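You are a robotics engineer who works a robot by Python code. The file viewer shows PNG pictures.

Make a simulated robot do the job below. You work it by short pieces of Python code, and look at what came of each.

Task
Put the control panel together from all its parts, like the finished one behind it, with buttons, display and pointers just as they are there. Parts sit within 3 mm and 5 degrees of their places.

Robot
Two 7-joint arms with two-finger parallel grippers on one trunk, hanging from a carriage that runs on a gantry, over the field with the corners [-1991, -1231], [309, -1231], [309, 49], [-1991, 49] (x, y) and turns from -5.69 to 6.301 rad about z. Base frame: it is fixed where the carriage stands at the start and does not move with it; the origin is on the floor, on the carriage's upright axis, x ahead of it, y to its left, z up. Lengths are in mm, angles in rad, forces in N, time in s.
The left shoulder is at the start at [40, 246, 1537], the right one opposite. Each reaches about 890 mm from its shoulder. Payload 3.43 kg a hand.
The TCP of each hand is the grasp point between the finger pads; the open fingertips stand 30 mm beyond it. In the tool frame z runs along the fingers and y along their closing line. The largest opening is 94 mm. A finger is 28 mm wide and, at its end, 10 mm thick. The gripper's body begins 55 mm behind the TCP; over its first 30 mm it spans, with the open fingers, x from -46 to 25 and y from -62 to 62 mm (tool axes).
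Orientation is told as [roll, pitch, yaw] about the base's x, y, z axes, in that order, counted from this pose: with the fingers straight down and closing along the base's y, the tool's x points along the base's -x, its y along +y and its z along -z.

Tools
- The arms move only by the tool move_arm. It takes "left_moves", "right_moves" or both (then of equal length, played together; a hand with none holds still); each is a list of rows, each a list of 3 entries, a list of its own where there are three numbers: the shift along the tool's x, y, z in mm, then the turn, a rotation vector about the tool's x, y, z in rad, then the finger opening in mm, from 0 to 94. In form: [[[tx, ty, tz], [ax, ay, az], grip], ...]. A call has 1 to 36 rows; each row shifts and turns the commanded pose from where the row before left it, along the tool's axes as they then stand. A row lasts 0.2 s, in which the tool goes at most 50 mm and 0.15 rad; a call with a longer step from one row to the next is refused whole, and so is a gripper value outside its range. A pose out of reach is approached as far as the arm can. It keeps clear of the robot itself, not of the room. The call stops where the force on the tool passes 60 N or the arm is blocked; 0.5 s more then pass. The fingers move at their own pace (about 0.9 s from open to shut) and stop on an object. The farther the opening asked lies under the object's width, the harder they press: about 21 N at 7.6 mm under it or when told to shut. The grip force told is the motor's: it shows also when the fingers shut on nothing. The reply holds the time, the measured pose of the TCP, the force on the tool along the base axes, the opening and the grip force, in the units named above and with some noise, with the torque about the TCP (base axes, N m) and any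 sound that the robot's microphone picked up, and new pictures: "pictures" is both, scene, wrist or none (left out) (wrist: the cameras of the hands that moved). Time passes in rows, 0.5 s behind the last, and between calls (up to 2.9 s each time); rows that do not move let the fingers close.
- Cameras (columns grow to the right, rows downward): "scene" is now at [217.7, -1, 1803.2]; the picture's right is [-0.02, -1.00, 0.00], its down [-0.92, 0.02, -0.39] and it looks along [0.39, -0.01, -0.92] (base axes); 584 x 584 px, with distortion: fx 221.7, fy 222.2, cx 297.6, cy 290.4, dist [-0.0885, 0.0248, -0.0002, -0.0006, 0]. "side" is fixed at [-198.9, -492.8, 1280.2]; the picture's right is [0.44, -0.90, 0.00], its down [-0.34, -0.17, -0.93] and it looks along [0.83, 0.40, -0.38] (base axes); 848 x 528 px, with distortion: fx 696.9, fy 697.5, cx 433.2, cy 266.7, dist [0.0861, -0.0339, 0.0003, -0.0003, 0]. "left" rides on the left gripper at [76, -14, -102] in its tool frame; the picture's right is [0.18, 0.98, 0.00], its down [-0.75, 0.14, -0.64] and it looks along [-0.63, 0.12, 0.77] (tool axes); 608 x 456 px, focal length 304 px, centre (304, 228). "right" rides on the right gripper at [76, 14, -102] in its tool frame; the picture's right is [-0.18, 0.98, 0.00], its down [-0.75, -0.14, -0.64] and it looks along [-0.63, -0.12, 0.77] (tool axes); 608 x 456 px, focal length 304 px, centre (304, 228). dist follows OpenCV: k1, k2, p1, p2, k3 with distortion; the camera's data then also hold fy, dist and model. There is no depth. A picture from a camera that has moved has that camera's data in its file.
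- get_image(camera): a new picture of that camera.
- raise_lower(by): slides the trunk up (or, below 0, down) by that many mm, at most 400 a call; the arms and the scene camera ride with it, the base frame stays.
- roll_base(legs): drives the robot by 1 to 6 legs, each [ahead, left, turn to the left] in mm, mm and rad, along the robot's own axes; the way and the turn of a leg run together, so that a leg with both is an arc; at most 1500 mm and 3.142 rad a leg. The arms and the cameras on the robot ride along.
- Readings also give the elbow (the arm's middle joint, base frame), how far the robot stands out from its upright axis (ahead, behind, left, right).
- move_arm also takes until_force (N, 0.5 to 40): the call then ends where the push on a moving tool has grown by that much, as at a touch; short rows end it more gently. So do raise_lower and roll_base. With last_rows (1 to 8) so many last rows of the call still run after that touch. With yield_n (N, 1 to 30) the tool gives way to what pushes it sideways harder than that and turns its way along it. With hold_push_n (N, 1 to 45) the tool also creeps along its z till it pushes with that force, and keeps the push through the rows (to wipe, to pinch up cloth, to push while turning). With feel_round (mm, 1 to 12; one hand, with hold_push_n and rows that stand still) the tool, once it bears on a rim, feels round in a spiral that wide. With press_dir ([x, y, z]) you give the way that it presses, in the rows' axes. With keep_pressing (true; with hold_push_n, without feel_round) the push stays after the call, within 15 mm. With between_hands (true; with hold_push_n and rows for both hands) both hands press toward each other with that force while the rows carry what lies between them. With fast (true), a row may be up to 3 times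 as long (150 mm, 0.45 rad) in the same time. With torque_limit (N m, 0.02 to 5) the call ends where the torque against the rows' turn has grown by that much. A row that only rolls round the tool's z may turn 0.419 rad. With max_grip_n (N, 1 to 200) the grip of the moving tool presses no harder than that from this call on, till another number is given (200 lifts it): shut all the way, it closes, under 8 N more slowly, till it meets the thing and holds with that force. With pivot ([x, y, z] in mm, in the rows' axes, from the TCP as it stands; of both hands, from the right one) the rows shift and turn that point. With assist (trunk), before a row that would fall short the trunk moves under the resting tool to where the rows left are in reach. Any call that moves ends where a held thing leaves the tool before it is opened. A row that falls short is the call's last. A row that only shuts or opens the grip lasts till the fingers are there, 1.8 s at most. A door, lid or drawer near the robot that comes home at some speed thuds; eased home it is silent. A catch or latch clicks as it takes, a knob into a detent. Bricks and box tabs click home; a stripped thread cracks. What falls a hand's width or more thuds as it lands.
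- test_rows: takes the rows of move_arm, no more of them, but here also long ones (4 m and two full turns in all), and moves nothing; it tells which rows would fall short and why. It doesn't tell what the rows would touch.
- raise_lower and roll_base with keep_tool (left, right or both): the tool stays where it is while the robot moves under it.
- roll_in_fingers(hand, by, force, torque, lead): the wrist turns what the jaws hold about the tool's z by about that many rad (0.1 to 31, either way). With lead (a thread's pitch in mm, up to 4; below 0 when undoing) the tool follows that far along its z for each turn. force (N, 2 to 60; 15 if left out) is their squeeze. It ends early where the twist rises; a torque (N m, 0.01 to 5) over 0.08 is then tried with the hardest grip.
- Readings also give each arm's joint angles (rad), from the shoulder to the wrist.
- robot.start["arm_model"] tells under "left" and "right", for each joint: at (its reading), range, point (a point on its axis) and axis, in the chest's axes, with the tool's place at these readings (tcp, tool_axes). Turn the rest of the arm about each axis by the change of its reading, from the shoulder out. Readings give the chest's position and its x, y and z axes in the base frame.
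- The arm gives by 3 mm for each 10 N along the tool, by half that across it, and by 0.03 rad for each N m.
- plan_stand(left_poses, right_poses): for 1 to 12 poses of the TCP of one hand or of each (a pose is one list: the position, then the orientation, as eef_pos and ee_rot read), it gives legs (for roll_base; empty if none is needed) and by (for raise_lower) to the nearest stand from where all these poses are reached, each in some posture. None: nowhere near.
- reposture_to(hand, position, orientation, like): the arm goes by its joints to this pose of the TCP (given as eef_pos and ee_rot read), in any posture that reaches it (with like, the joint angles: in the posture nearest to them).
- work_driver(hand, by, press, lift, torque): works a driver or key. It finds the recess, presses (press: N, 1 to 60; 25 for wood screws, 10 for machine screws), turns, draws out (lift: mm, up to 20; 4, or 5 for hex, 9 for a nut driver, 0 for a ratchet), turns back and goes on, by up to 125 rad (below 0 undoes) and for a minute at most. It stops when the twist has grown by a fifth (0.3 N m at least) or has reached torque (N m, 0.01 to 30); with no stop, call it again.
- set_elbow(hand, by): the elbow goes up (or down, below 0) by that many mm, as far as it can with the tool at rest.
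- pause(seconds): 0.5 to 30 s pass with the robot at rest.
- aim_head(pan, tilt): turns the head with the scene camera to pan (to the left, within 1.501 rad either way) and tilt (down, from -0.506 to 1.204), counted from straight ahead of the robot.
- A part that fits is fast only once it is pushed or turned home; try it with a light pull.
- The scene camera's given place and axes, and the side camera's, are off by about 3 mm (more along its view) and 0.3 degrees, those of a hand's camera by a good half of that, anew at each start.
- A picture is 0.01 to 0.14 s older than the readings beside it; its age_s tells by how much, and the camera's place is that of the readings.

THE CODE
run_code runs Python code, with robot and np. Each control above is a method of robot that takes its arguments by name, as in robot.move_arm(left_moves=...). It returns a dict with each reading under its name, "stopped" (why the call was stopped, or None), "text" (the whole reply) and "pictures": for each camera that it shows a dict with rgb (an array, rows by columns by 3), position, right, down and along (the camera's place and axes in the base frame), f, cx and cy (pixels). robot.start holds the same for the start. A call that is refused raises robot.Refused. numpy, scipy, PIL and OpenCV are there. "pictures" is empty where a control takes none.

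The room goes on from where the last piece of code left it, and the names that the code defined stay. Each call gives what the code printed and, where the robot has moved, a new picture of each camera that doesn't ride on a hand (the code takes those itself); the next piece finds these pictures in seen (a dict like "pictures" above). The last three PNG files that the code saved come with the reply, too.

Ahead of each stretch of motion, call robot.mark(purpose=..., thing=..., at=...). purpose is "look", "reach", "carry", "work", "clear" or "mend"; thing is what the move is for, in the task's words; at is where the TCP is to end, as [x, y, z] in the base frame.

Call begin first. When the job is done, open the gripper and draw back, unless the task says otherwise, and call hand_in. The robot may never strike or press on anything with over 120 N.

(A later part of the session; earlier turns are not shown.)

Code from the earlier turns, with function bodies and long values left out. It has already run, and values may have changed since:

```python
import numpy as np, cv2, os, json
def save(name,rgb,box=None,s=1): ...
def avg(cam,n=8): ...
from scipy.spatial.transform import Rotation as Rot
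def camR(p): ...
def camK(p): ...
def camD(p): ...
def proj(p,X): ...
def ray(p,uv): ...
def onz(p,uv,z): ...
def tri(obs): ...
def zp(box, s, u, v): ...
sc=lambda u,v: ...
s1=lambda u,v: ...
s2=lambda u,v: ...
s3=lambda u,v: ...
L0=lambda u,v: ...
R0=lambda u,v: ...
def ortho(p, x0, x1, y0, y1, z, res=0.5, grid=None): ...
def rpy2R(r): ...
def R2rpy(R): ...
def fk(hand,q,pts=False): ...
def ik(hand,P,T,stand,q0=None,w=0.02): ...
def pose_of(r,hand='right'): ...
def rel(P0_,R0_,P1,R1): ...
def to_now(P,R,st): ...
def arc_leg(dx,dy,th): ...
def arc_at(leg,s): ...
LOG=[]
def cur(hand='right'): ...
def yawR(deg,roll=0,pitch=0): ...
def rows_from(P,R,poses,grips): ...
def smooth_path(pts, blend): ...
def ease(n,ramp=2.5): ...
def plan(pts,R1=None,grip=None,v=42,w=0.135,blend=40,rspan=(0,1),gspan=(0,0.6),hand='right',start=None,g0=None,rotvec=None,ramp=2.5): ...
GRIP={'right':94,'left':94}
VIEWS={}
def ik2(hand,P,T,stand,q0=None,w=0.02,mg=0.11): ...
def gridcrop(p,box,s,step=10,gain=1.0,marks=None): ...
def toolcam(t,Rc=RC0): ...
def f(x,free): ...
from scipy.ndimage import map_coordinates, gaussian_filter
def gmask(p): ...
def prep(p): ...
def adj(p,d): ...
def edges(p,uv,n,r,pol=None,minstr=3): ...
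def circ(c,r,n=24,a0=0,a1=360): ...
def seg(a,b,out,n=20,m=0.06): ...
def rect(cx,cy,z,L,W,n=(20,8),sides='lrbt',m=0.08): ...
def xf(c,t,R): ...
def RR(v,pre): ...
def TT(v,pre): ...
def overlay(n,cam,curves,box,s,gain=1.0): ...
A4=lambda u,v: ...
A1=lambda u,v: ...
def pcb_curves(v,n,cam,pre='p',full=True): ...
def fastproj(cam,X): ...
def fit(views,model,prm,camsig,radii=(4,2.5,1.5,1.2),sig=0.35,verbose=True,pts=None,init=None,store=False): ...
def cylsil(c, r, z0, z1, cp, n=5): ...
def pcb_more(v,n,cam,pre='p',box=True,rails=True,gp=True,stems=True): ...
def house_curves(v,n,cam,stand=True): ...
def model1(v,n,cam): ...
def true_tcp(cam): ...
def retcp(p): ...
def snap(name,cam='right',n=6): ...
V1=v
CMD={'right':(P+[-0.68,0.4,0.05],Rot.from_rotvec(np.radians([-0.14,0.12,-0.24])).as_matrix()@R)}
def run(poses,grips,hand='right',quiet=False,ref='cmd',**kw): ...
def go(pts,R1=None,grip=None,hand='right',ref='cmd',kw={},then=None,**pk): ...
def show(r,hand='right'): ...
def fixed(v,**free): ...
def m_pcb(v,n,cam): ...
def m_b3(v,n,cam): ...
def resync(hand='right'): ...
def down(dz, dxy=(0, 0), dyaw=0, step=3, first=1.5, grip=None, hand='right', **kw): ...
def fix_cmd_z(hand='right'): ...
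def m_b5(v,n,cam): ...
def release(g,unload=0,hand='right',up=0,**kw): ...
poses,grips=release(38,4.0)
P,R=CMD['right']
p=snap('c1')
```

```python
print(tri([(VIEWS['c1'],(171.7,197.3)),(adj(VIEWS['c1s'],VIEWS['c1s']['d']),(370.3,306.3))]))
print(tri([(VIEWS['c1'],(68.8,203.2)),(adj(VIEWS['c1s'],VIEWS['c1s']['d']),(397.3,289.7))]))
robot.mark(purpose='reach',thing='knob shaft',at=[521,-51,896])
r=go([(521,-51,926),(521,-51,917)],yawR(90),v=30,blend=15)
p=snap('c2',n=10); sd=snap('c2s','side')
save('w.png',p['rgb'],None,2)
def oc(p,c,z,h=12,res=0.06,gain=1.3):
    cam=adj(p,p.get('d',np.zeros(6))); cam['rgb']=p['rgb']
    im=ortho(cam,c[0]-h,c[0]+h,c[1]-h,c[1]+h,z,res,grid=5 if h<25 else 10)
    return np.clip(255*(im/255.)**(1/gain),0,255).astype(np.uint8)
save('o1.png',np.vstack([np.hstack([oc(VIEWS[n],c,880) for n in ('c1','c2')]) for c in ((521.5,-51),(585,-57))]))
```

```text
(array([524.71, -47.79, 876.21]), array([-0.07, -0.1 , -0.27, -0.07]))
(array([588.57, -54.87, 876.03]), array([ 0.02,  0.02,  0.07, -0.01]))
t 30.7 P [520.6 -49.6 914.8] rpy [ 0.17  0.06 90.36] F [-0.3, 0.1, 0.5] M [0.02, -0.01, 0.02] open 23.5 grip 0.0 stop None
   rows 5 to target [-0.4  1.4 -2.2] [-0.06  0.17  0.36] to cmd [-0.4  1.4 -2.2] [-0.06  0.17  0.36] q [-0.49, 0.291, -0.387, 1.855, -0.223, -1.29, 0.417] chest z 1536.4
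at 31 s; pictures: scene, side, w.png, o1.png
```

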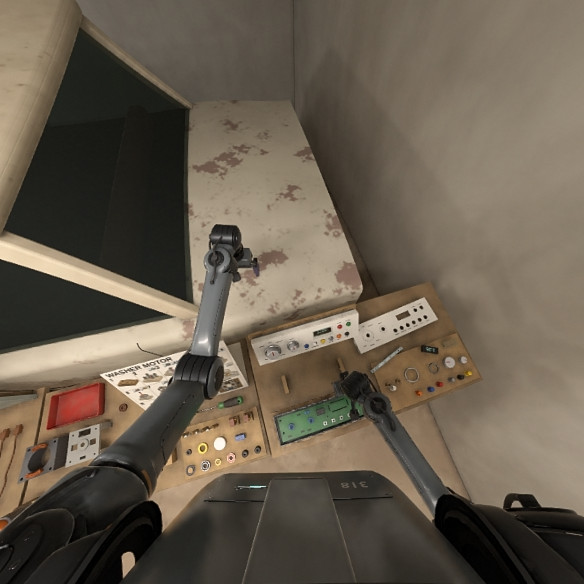

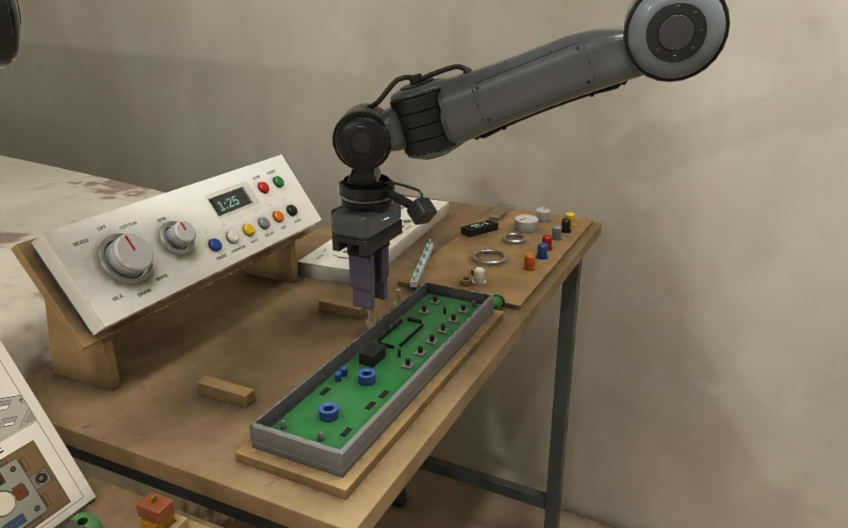

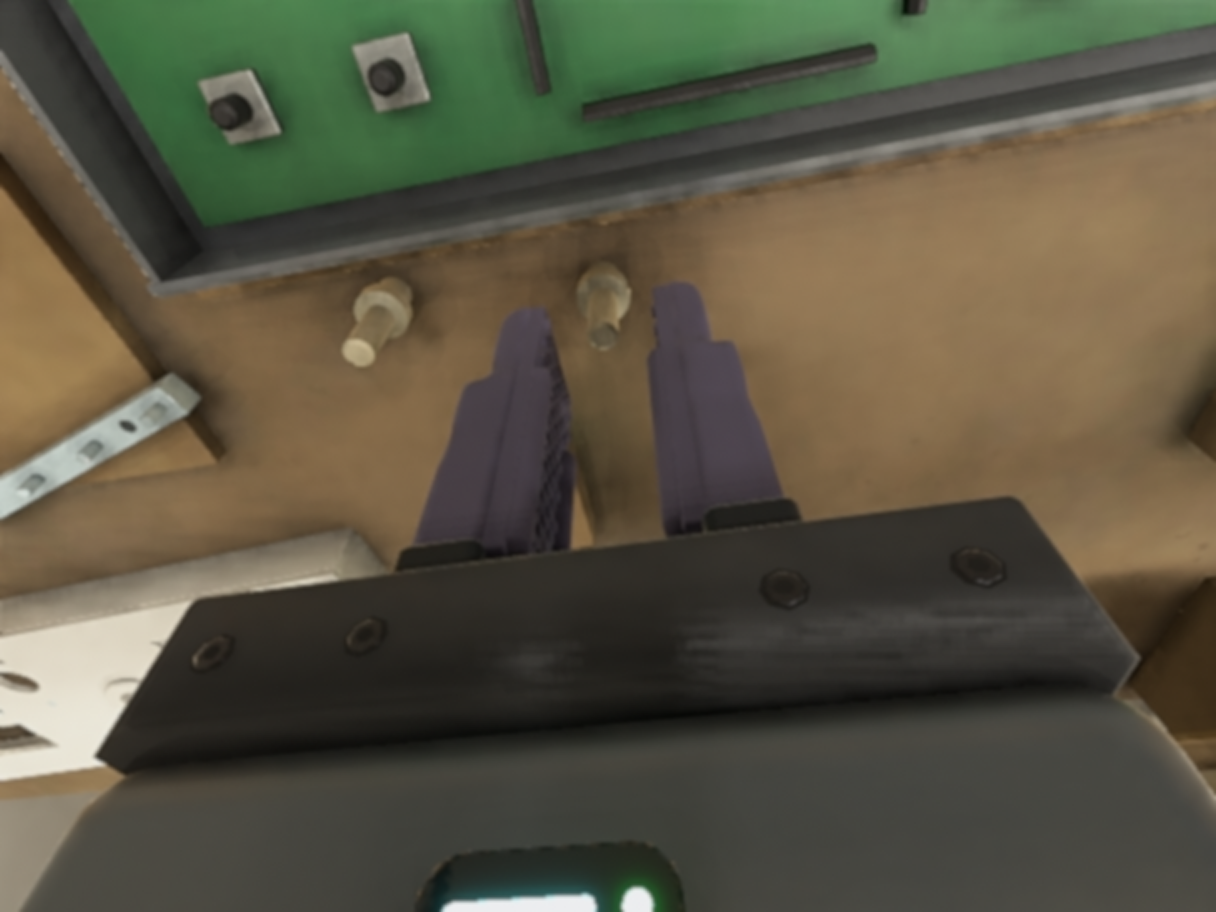

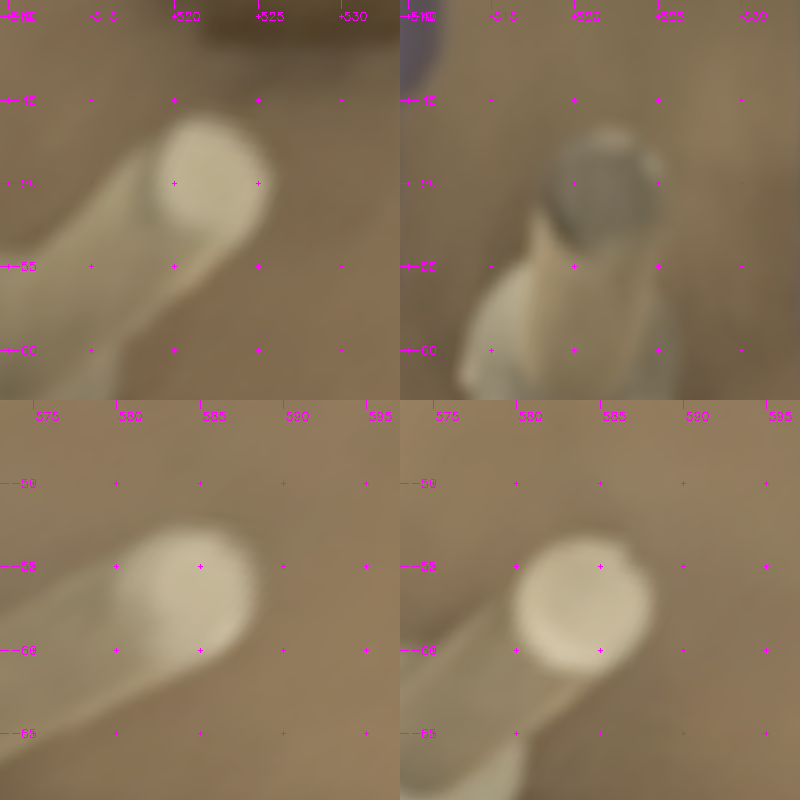

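```python
def stretch(im,lo=1,hi=99.7):
    a,b=np.percentile(im,[lo,hi]); return np.clip((im.astype(float)-a)/(b-a)*255,0,255).astype(np.uint8)
a=[stretch(gridcrop(VIEWS['c2'],b,13,step=0)) for b in [(162,130,217,190),(274,122,329,182)]]
b=[stretch(gridcrop(VIEWS[n],bx_,13,step=0)) for n,bx_ in [('c1',(57,158,112,218)),('c1',(155,150,210,210))]]
save('o1.png',np.vstack([np.hstack(a),np.hstack(b)]))
a=[stretch(gridcrop(VIEWS[n],bx_,16,step=0)) for n,bx_ in [('side0',(332,325,357,360)),('c1s',(358,298,383,333)),('side0',(385,282,410,317)),('left0',(14,0,54,35))]]
save('o2.png',np.hstack(a))
```

```text
at 31 s; pictures: o1.png, o2.png
```

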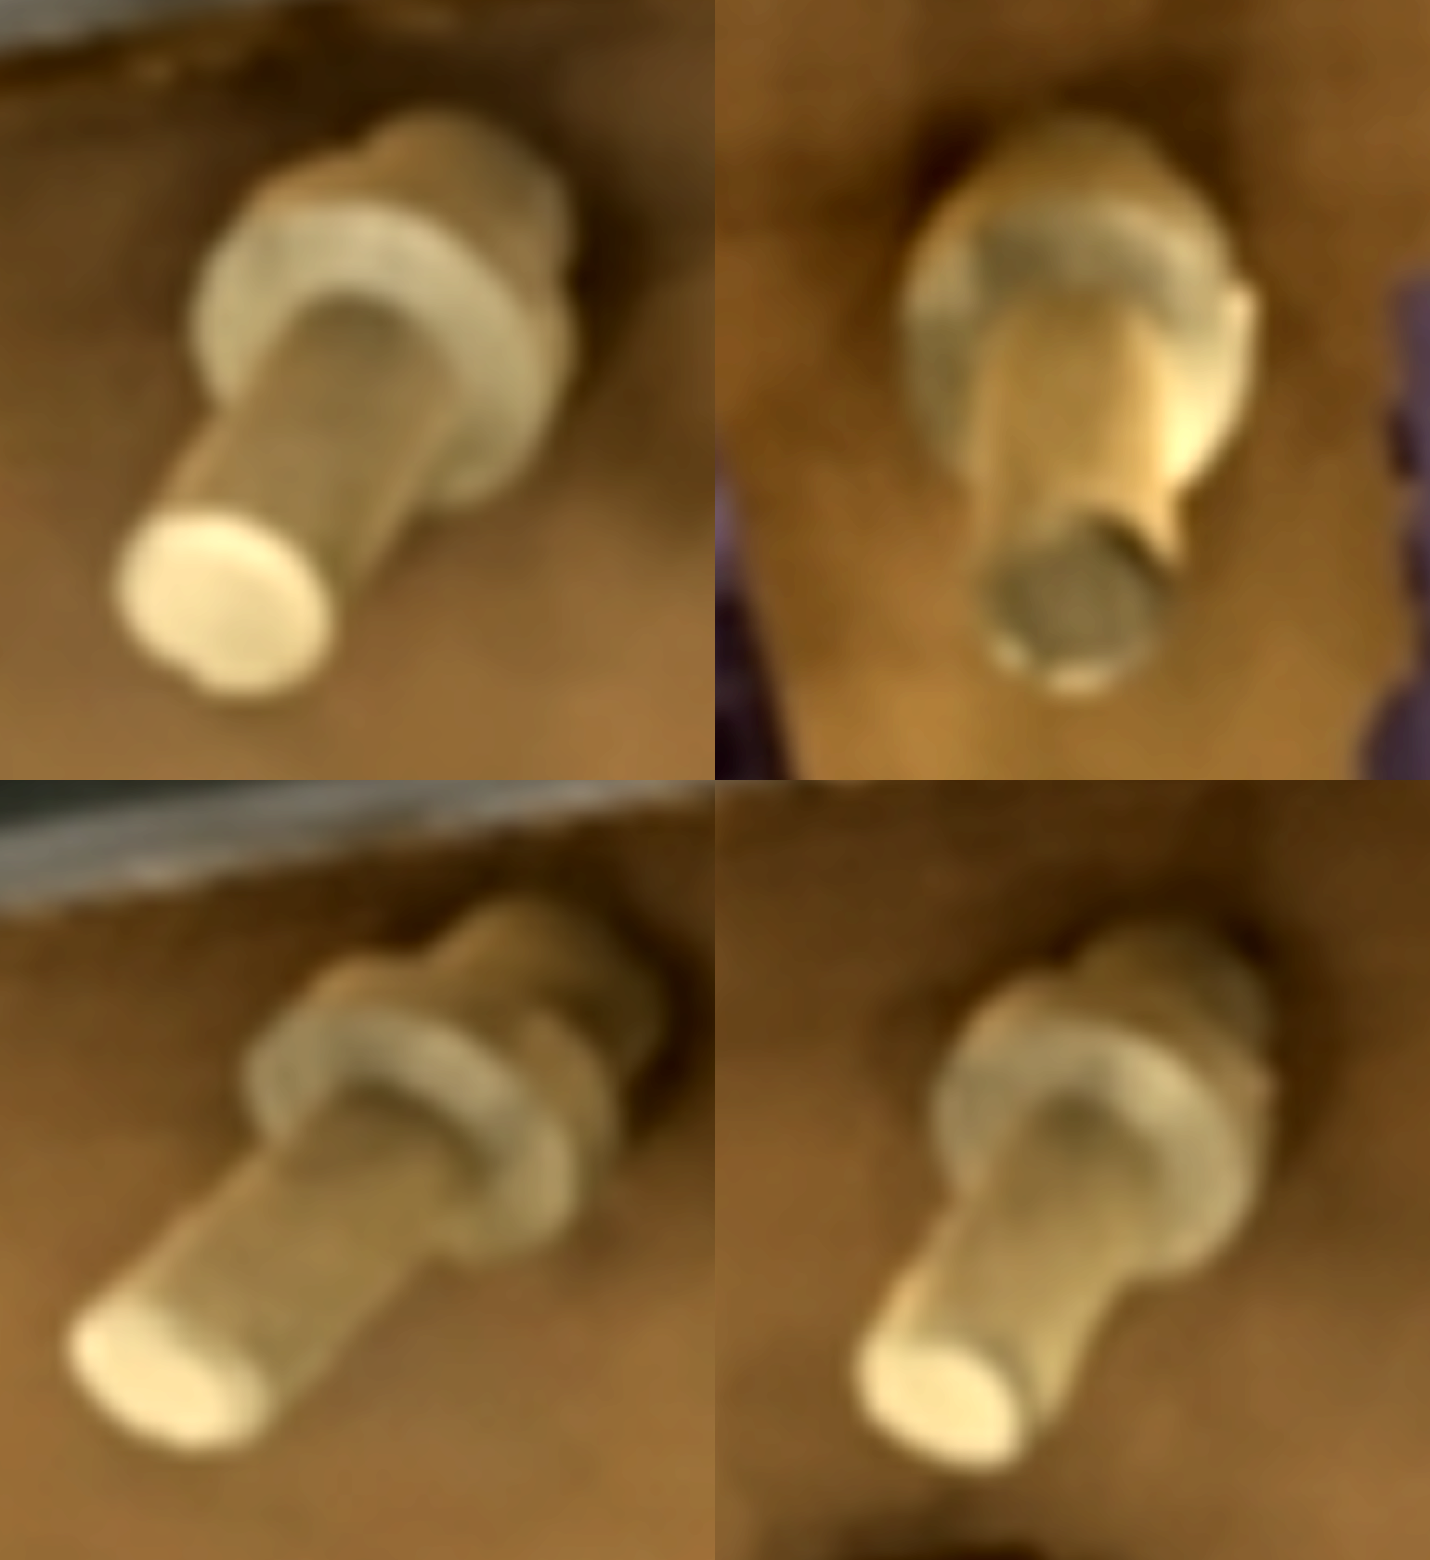

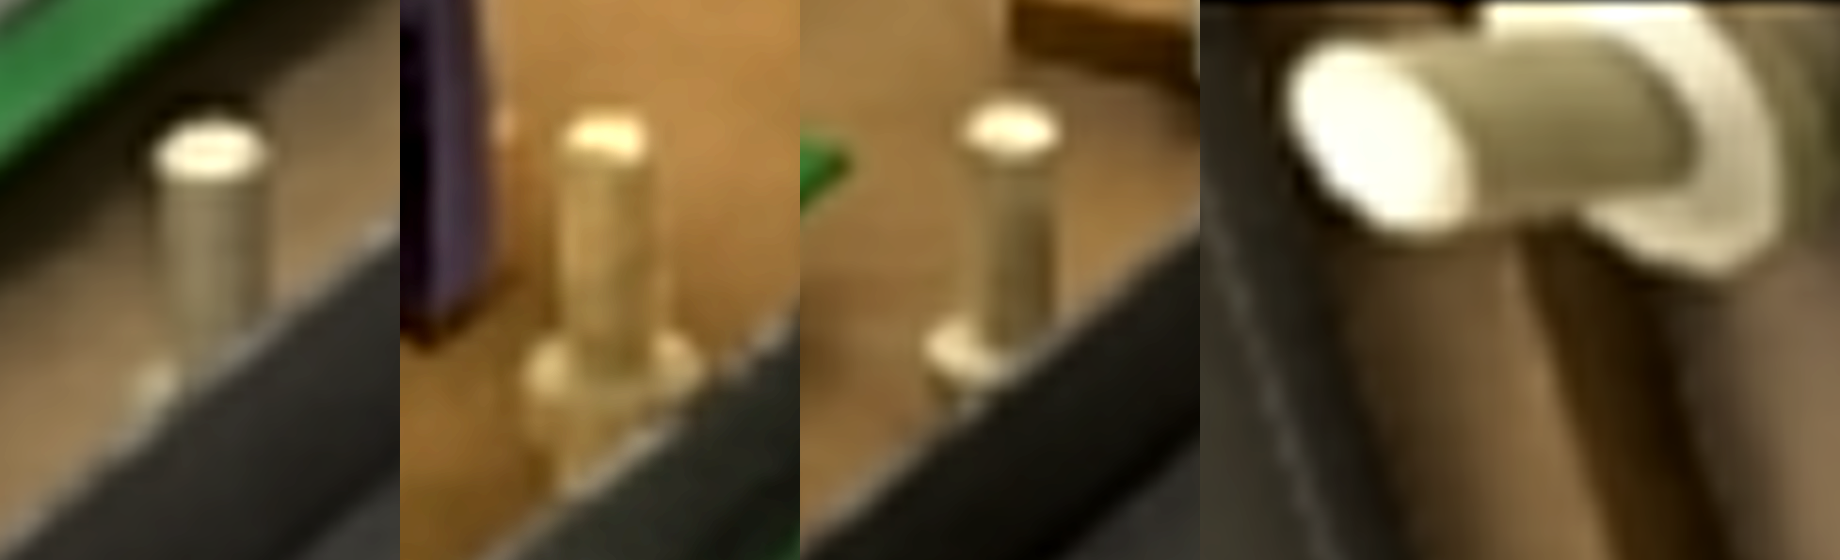

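```python
def shaft_curves(v,n,cam,k):
    x,y=v['x%d'%k],v['y%d'%k]; cp=cam['position']; a=np.degrees(np.arctan2(cp[1]-y,cp[0]-x)); o=[]
    o.append((circ((x,y,v['zt']-0.4),v['ru']-0.3,10,a+100,a+260),-1))
    o.append((cylsil((x,y),v['ru'],v['zf']+9,v['zt']-2,cp,5),None))
    o.append((circ((x,y,v['zf']),v['rf'],12,a-80,a+80),-1))
    if not n.endswith('s'):
        o.append((circ((x,y,v['zf']),v['rf'],4,a+95,a+125),-1)); o.append((circ((x,y,v['zf']),v['rf'],4,a-125,a-95),-1))
        o.append((circ((x,y,v['z0']),v['rs'],8,a-60,a+60),-1))
    return o
sp=dict(x1=(524.5,3),y1=(-48,3),x2=(588,3),y2=(-55,3),zt=(877,3),zf=(855,3),z0=(841,3),ru=(4,0.5),rf=(7,1),rs=(4.7,0.5))
ms=lambda v,n,cam:shaft_curves(v,n,cam,1)+shaft_curves(v,n,cam,2)
v,cams,ds=fit(['c1','c2','c1s','side0'][:3],ms,sp,{'c1':(0.4,0.0015),'c2':(0.4,0.0015)},radii=(3,2,1.2)); VS=v
save('o1.png',np.hstack([overlay('c2',cams['c2'],ms(v,'c2',cams['c2']),(160,120,330,195),6),overlay('c1s',cams['c1s'],ms(v,'c1s',cams['c1s']),(350,270,425,345),6)]))
# display rails on the board
def rails(v,n,cam,pre='p'):
    t,R=TT(v,pre),RR(v,pre); cp=R.T@(cam['position']-t); o=[]
    for (x,y,L,W) in [(v['dx'],v['dy']-v['dW']/2,v['rL'],v['rt']),(v['dx'],v['dy']+v['dW']/2,v['rL'],v['rt']),(v['dx']-v['dL']/2,v['dy'],v['rt'],v['rW']),(v['dx']+v['dL']/2,v['dy'],v['rt'],v['rW'])]:
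        for s_,vis in (('l',cp[0]<x-L/2),('r',cp[0]>x+L/2),('b',cp[1]<y-W/2),('t',cp[1]>y+W/2)):
            if (s_ in 'lr' and W<5) or (s_ in 'bt' and L<5): nn=(1,1); m=0.5
            else: nn=(10,5); m=0.1
            o.append((rect(x,y,0 if vis else v['rh'],L,W,nn,s_,m),(0,1,0)))
    return [(xf(c,t,R),pol) for c,pol in o]
VP=dict(V1,px=434.0,py=-132.2,pz=867.2,prx=0,pry=0,pa=-0.04)
def mr(v,n,cam):
    if n=='b1':
        v=dict(v,px=V1['px'],py=V1['py'],pz=V1['pz'],pa=V1['pa'])
    c=[c for c in pcb_curves(v,n,cam) if c[1] not in((1,-0.7,0),(-0.3,1,0.3))]+pcb_more(v,n,cam,box=False)+rails(v,n,cam)
    if n in('c1','c2'): c+=house_curves(v,n,cam,stand=False)+[(xf(rect(0,0,0,v['pL'],v['pW'],(30,10),'tr',0.04),TT(v,'p'),RR(v,'p')),(0.5,-1,0.5))]
    return c
v,cams,ds=fit(['b1','b5','c1','c2','c1s'],mr,fixed(VP,px=1,py=1,pz=1,pa=0.3,dx=(54,3),dy=(20,3),dL=(76,3),dW=(34,3),rL=(60,4),rW=(24,4),rt=(3,1),rh=(4,1.5),g1=1,g2=1,gy=1),{n:(0.5,0.002) for n in('b5','c1','c2')},radii=(4,3,2,1.2),store=True)
VP=v
save('o2.png',np.vstack([overlay(n,cams[n],mr(v,n,cams[n]),b,3) for n,b in(('c1',(0,0,500,160)),('b5',(0,100,500,250)))]))
```

```text
x1=522.59(0.40)  y1=-49.57(0.33)  x2=586.05(0.58)  y2=-56.14(0.32)  zt=878.19(0.34)  zf=856.45(0.38)  z0=841.58(0.61)  ru=4.19(0.06)  rf=7.55(0.05)  rs=4.81(0.22)
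   c1 95 med|r| 0.11 [-0.11 -0.25 -0.22 -0.7   0.68 -0.19]
   c2 88 med|r| 0.20 [ 0.37 -0.06  0.13  0.21 -0.86 -0.46]
   c1s 59 med|r| 0.20 
px=433.51(0.16)  py=-132.60(0.07)  pz=867.56(0.13)  pa=-0.04(0.03)  g1=3.62(0.20)  g2=131.86(0.75)  gy=-6.02(0.25)  dx=55.02(0.09)  dy=19.07(0.05)  dL=74.54(0.13)  dW=30.29(0.08)  rL=60.14(0.23)  rW=19.94(0.20)  rt=2.92(0.07)  rh=3.86(0.17)
   b1 269 med|r| 0.15 
   b5 211 med|r| 0.27 [-0.31 -1.14 -0.02 -2.12 -0.22 -0.86]
   c1 160 med|r| 0.21 [ 0.06 -0.27 -0.64 -1.51  0.9  -2.03]
   c2 131 med|r| 0.27 [ 0.92 -0.22 -0.07 -0.7  -1.43 -3.14]
   c1s 289 med|r| 0.15
at 31 s; pictures: o1.png, o2.png
```

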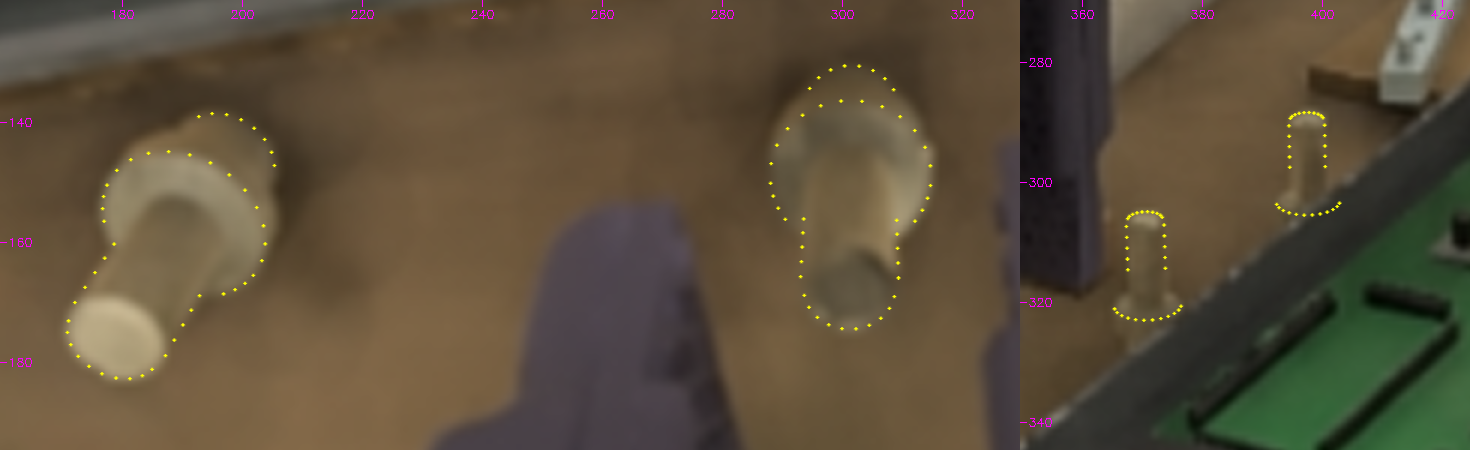

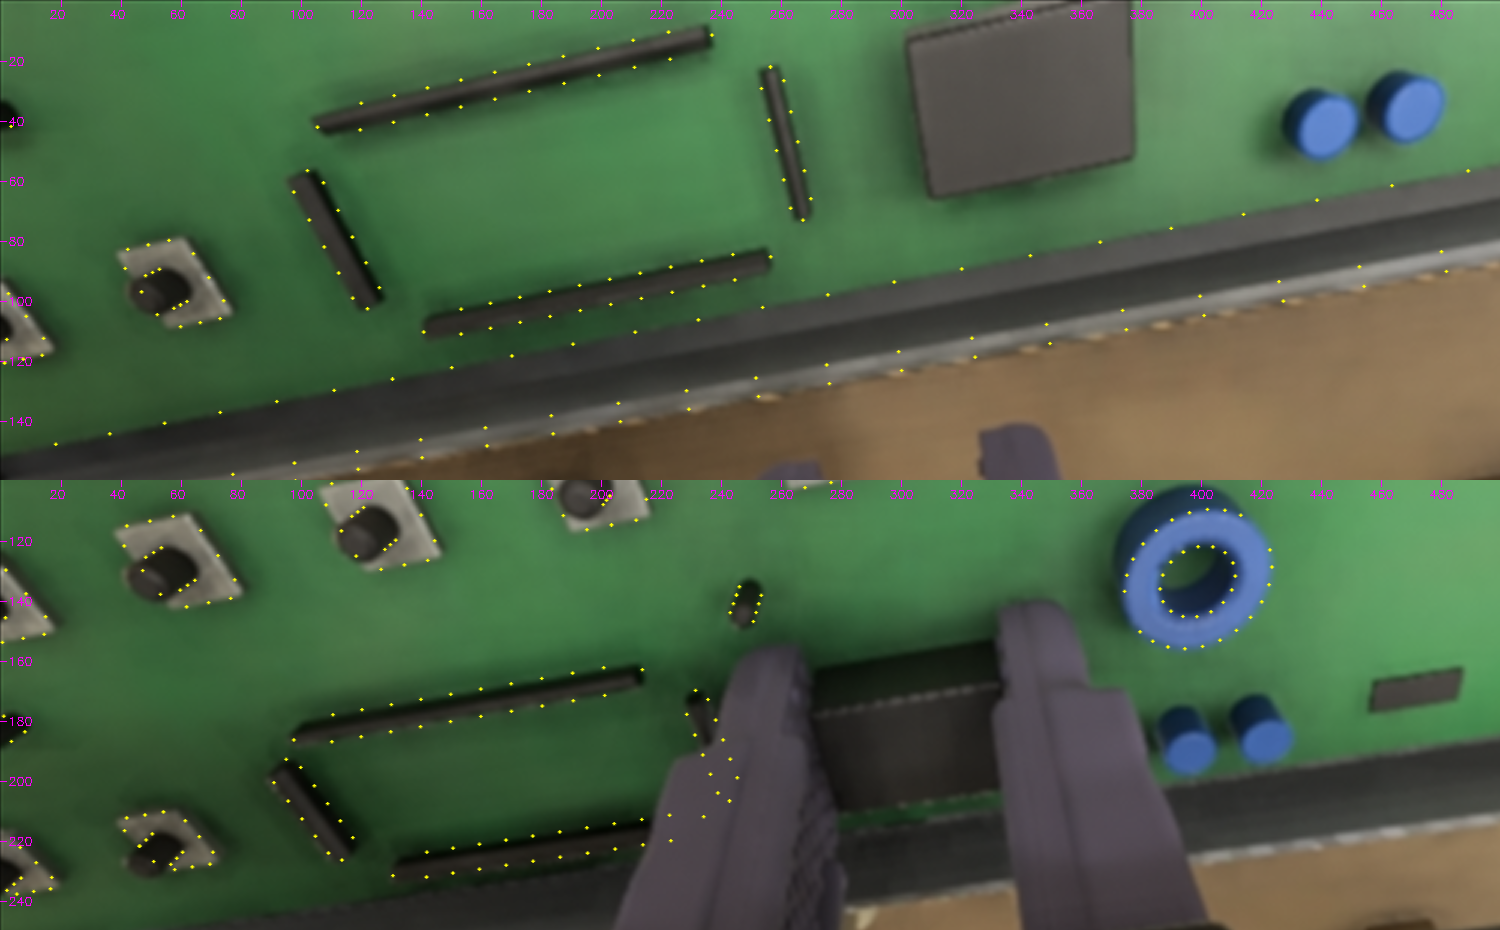

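```python
def blend_cmd(g=0.35,hand='right'):
    P,R=CMD[hand]; Pm,Rm=cur(hand)
    CMD[hand]=(P+g*(Pm-P),Rot.from_rotvec(g*Rot.from_matrix(Rm@R.T).as_rotvec()).as_matrix()@R)
P,R=CMD['right']; CMD['right']=(P+[0.1,1.1,-0.8],Rot.from_rotvec(np.radians([0,0.1,0.3])).as_matrix()@R)
def onpcb(x,y,z=0): return TT(VP,'p')+RR(VP,'p')@np.array([x,y,z])
r=go([(VS['x1'],VS['y1'],891.5)],yawR(90),v=14,then=0)
p=snap('c3'); P,R=cur()
def m_sh(v,n,cam):
    t,R_=TT(v,'s'),RR(v,'s'); c=dict(cam); c['position']=R_.T@(cam['position']-t)
    vv=dict(VS,x1=0,y1=0,zt=VS['zt']-VS['z0'],zf=VS['zf']-VS['z0'],z0=0)
    return [(xf(k,t,R_),pol) for k,pol in shaft_curves(vv,n,c,1)]
save('w.png',gridcrop(p,(240,110,370,240),8,gain=1.3))
```

```text
t 32.3 P [522.6 -48.  890.7] rpy [ 0.06 -0.29 89.78] F [-0.3, -1.0, 0.0] M [0.01, 0.0, 0.01] open 6.8 grip 20.7 stop None
   rows 3 to target [ 0.01  1.57 -0.8 ] [ 0.29  0.06 -0.22] to cmd [ 0.01  1.57 -0.8 ] [ 0.29  0.06 -0.22] q [-0.457, 0.307, -0.426, 1.772, -0.185, -1.22, 0.424] chest z 1536.4
at 32 s; pictures: scene, side, w.png
```

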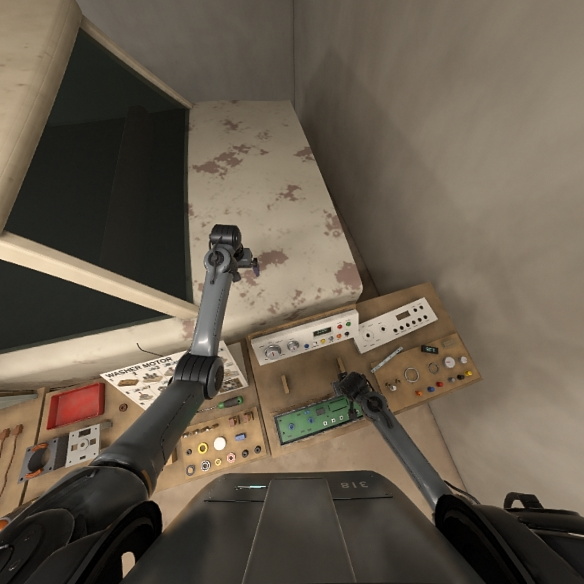

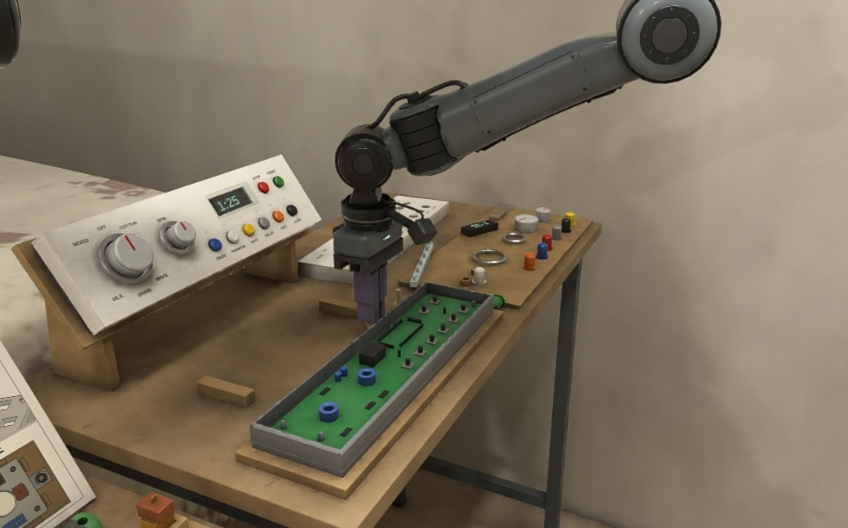

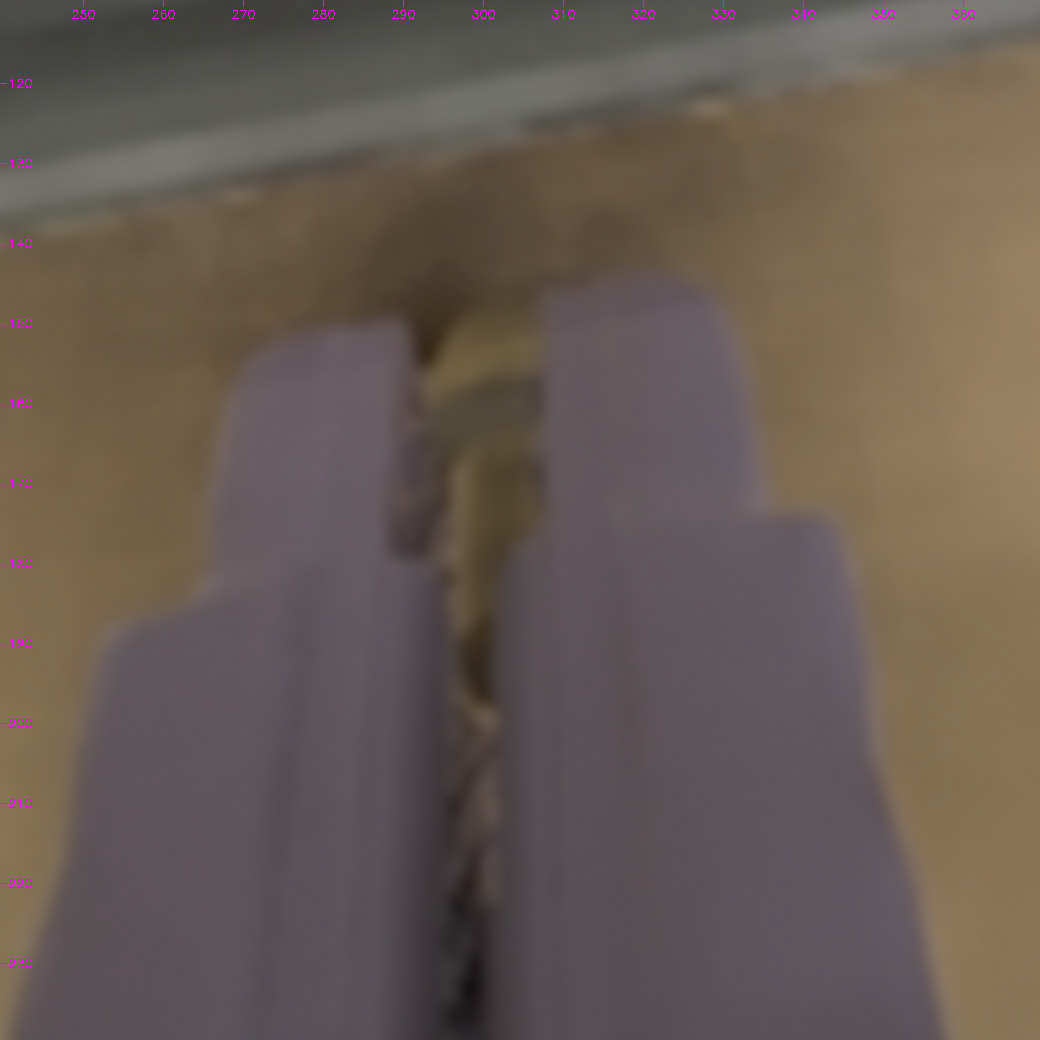

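```python
def inhand_from_world(X,center=True):
    P,R=cur(); t=R.T@(np.array(X,float)-P)
    if center: t[1]=0
    return t
th=inhand_from_world([VS['x1'],VS['y1'],VS['z0']]); print(th)
P,R=cur(); B=P+R@th
def sh_marks(B):
    H=VS['zf']-VS['z0']
    return [circ(B,VS['rs'],24)[0],circ(B+[0,0,H],VS['rf'],40)[0],circ(B+[0,0,H],4.1,24)[0],circ(B+[0,0,VS['zt']-VS['z0']],4.1,24)[0]]
im1=gridcrop(VIEWS['c3'],(270,130,330,215),10,gain=1.5,marks=[proj(VIEWS['c3'],m) for m in sh_marks(B)])
Rg=R.copy()
E1=onpcb(VP['e1'],VP['ey'],VP['eh']); E2=onpcb(VP['e2'],VP['ey'],VP['eh']); print(E1,E2)
blend_cmd()
Rt=yawR(90); T=E1+[0,0,5]-Rt@th
robot.mark(purpose='carry',thing='knob shaft',at=(T-[0,0,15.7]).round(1).tolist())
P,R=CMD['right']
r=go([(P[0],P[1],952),(T[0],T[1],952),T],Rt,v=40,blend=30)
p=snap('c4'); sd=snap('c4s','side')
P,R=cur(); B=P+R@th; print('shaft foot',B,'to socket',B-E1)
im2=gridcrop(p,(270,130,330,215),10,gain=1.5,marks=[proj(p,m) for m in sh_marks(B)])
save('o1.png',np.hstack([im1,im2])); save('w.png',p['rgb'],None,2)
save('o2.png',gridcrop(sd,(290,350,370,440),10,gain=1.3))
```

```text
[ 1.82  0.   49.11]
[ 297.91 -132.32  878.31] [ 373.02 -132.37  878.31]
t 34.7 P [ 296.9 -131.1  932.6] rpy [-0.11  0.06 89.67] F [-0.2, 0.5, -0.2] M [0.01, 0.0, 0.01] open 6.8 grip 21.1 stop None
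   rows 10 to target [-1.01 -0.6   0.18] [-0.06 -0.11 -0.33] to cmd [-1.01 -0.6   0.18] [-0.06 -0.11 -0.33] q [-0.065, 0.316, -1.489, 1.747, 0.272, -1.424, 0.958] chest z 1536.5
shaft foot [ 296.99 -132.97  883.49] to socket [-0.92 -0.65  5.18]
at 35 s; pictures: scene, side, o1.png, w.png, o2.png
```

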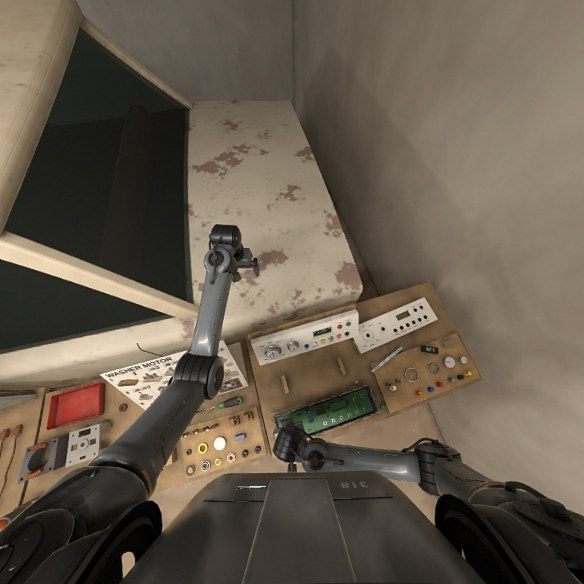

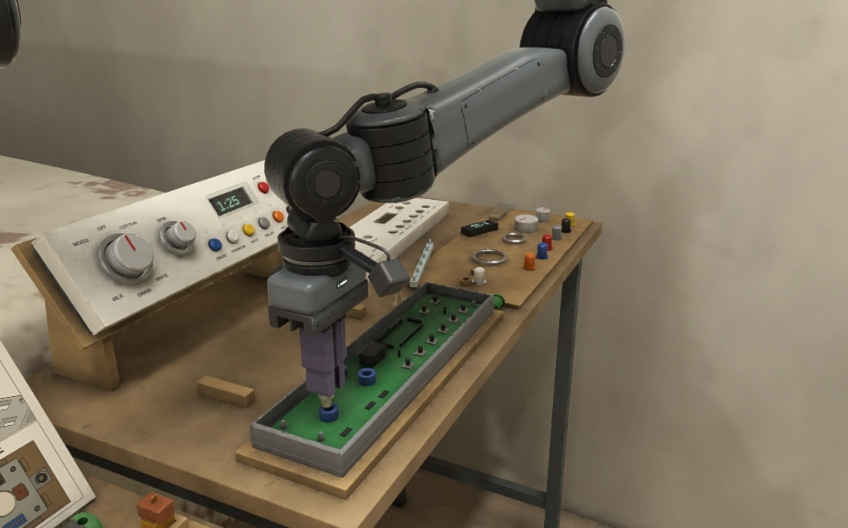

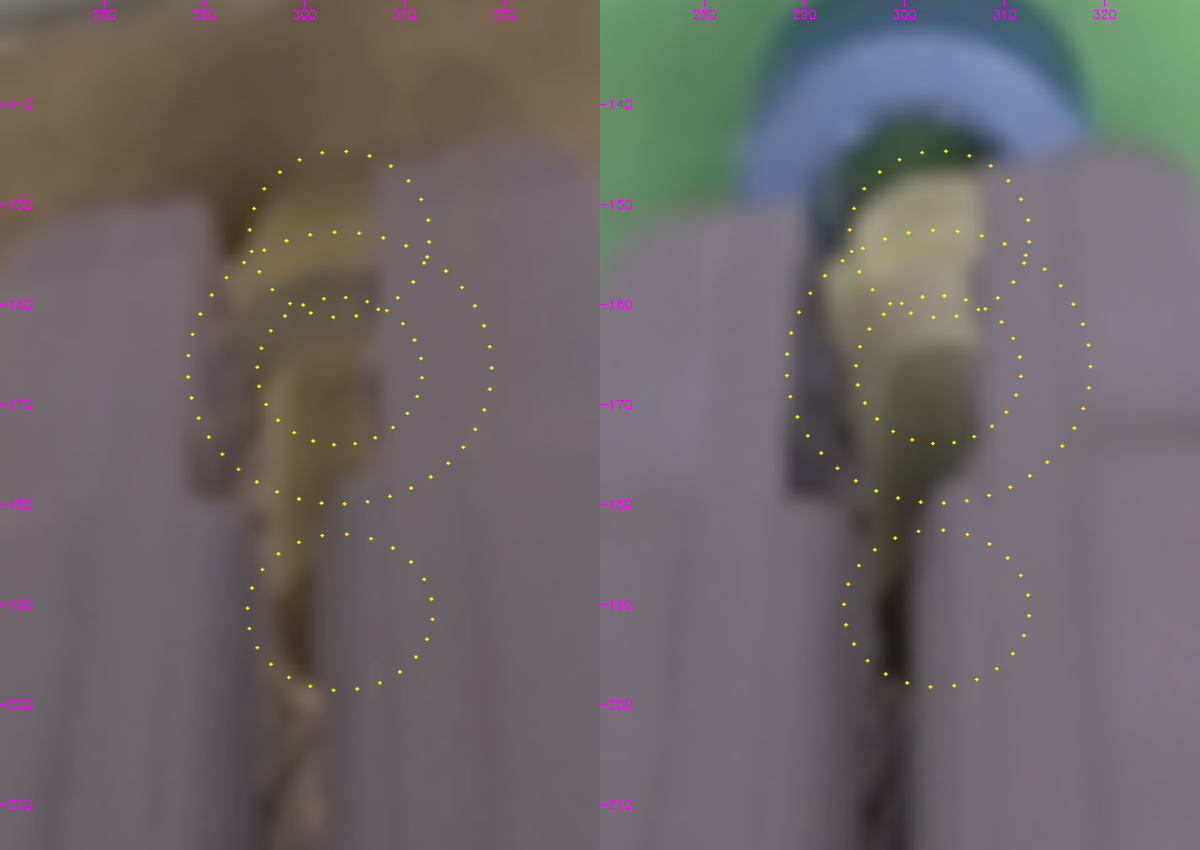

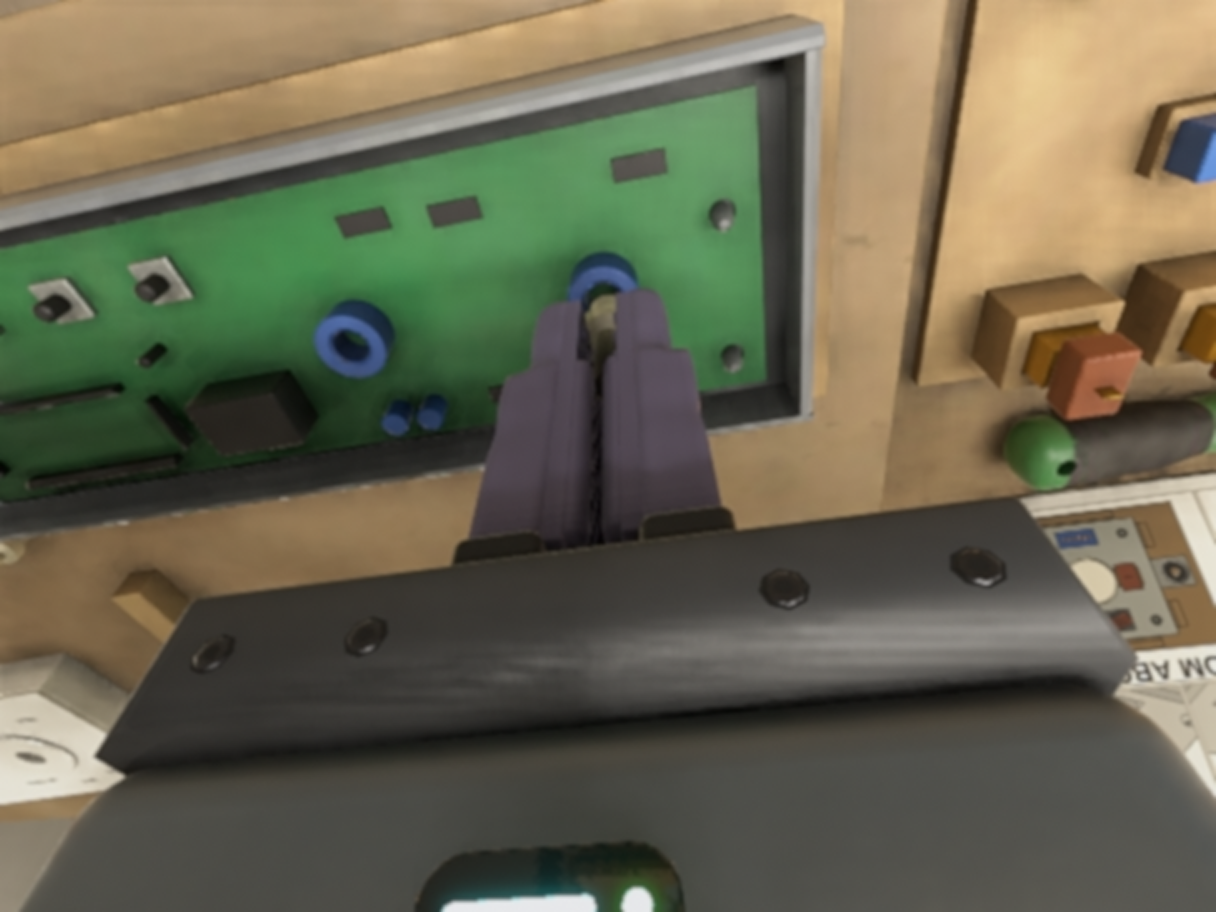

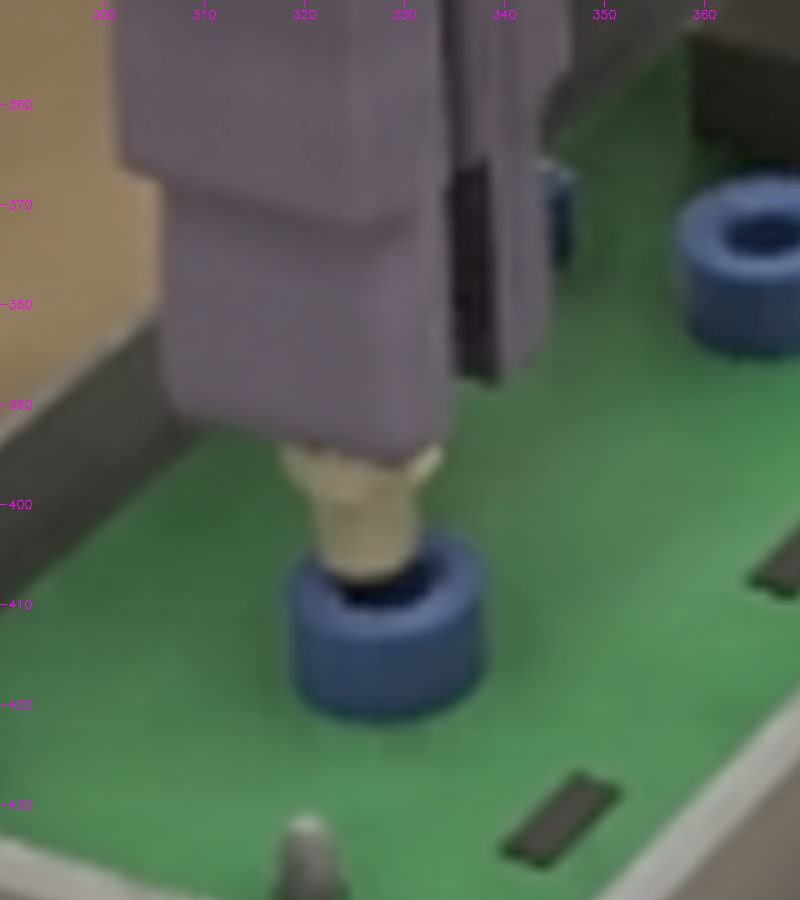

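```python
def m_board(v,n,cam):
    return [c for c in pcb_curves(v,n,cam) if c[1] not in((1,-0.7,0),(-0.3,1,0.3))]+pcb_more(v,n,cam,box=False)+rails(v,n,cam)+([] if n.endswith('s') else [(xf(rect(0,0,0,v['pL'],v['pW'],(30,10),'lrb',0.04),TT(v,'p'),RR(v,'p')),(0.5,-1,0.5))])
v,cams,ds=fit(['c4'],m_board,fixed(VP),{'c4':(0.7,0.002)},radii=(3,2,1.2),store=True)
def camof(n): return adj(VIEWS[n],VIEWS[n].get('d',np.zeros(6)))
c4,c4s=camof('c4'),camof('c4s')
def profile(p,u0,v0,u1,v1,n=None):
    n=n or int(max(abs(u1-u0),abs(v1-v0))*2+1); t=np.linspace(0,1,n)
    return np.c_[u0+t*(u1-u0),v0+t*(v1-v0),np.stack([map_coordinates(p['rgb'][...,k].astype(float),[v0+t*(v1-v0),u0+t*(u1-u0)],order=1) for k in range(3)],-1)]
print(profile(VIEWS['c4'],303.5,143,302.5,168,26).round(1))
for row in (396,402,404): print(row,profile(VIEWS['c4s'],316,row,336,row,21)[:,2].round())
print('enc side',proj(c4s,[E1,E1+[0,0,5],E1+[0,0,8],E1+[0,0,17]]))
for dy in (0,1,2):
  for dz in (0,):
    B2=B+[0,dy,dz]
    print(dy,'foot near',proj(c4,B2+[0,-4.5,0]),'flange top near',proj(c4,B2+[0,-7.5,14.9]),'stem base',proj(c4,B2+[0,-4.1,14.9]),'side foot',proj(c4s,B2+[0,0,3]),'bottom',proj(c4s,B2+[-3.9,-2.2,0]))
```

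```text
c4 155 med|r| 0.26 [-0.25 -0.03 -0.2   0.69 -1.42 -2.44]
[[303.5 143.   27.   43.   34.5]
 [303.5 144.   24.1  41.6  26.5]
 [303.4 145.   26.2  40.7  23.7]
 [303.4 146.   39.   48.   29.6]
 [303.3 147.   71.7  73.7  53.3]
 [303.3 148.  102.6  99.6  75.6]
 [303.3 149.  114.5 109.5  82.5]
 [303.2 150.  115.4 109.7  81.4]
 [303.2 151.  119.4 112.5  83.4]
 [303.1 152.  124.3 118.3  88.1]
 [303.1 153.  126.2 120.1  89.1]
 [303.1 154.  122.9 115.9  86. ]
 [303.  155.  120.  112.   85. ]
 [303.  156.  120.  112.   87. ]
 [302.9 157.  119.8 110.8  88.8]
 [302.9 158.  117.6 109.6  89.6]
 [302.9 159.  115.4 107.4  88.4]
 [302.8 160.  113.3 105.3  87.3]
 [302.8 161.  111.3 104.1  86.3]
 [302.7 162.  109.7 103.   85. ]
 [302.7 163.  101.4  95.4  78.4]
 [302.7 164.   85.   79.3  63. ]
 [302.6 165.   69.   64.4  47.4]
 [302.6 166.   62.6  58.6  42.6]
 [302.5 167.   59.5  54.5  40.1]
 [302.5 168.   53.5  49.5  35.5]]
396 [ 37.  43.  68.  90.  96. 101. 102. 102.  96.  98.  91.  77.  65.  64.  77. 108. 129.  97.  55.  47.  48.]
402 [ 37.  37.  39.  41.  47.  65.  85.  90.  94.  97. 102. 103. 103. 100.  96.  80.  54.  46.  47.  51.  51.]
404 [ 39.  40.  41.  43.  48.  59.  82.  94.  99. 104. 109. 111. 111. 107.  98.  71.  45.  41.  43.  46.  47.]
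enc side [[328.02 407.41]
 [327.78 403.21]
 [327.63 400.68]
 [327.19 393.05]]
0 foot near [302.06 145.3 ] flange top near [300.57 152.95] stem base [301.96 159.28] side foot [327.65 401.15] bottom [327.45 406.2 ]
1 foot near [302.43 147.05] flange top near [300.98 154.83] stem base [302.36 161.11] side foot [326.82 400.91] bottom [326.62 405.95]
2 foot near [302.8  148.79] flange top near [301.39 156.7 ] stem base [302.76 162.92] side foot [325.99 400.67] bottom [325.78 405.71]
at 35 s; pictures: none, as the robot has not moved
```

```python
th=th+np.array([-1.5,0,0]); VOFF=np.array([0.14,0.1,0])
def part_err(th,target,voff=0):
    P,R=cur(); return P+R@th+voff-target
e=part_err(th,E1,VOFF); print(e)
r=down(3.5,-e[:2],step=3,first=1.8)
e=part_err(th,E1,VOFF); print(e)
```

```text
[-0.77  0.95  5.18]
t 35.5 P [ 299.5 -131.7  931.6] rpy [-0.11  0.06 89.67] F [-0.2, 0.0, 0.6] M [-0.05, -0.02, 0.03] open 6.8 grip 20.4 stop None
   rows 2 to target [ 0.82 -0.25  2.68] [-0.06 -0.11 -0.33] to cmd [ 0.82 -0.25  2.68] [-0.06 -0.11 -0.33] q [-0.068, 0.318, -1.484, 1.742, 0.271, -1.415, 0.955] chest z 1536.4
[1.83 0.35 4.18]
at 35 s; pictures: scene, side
```

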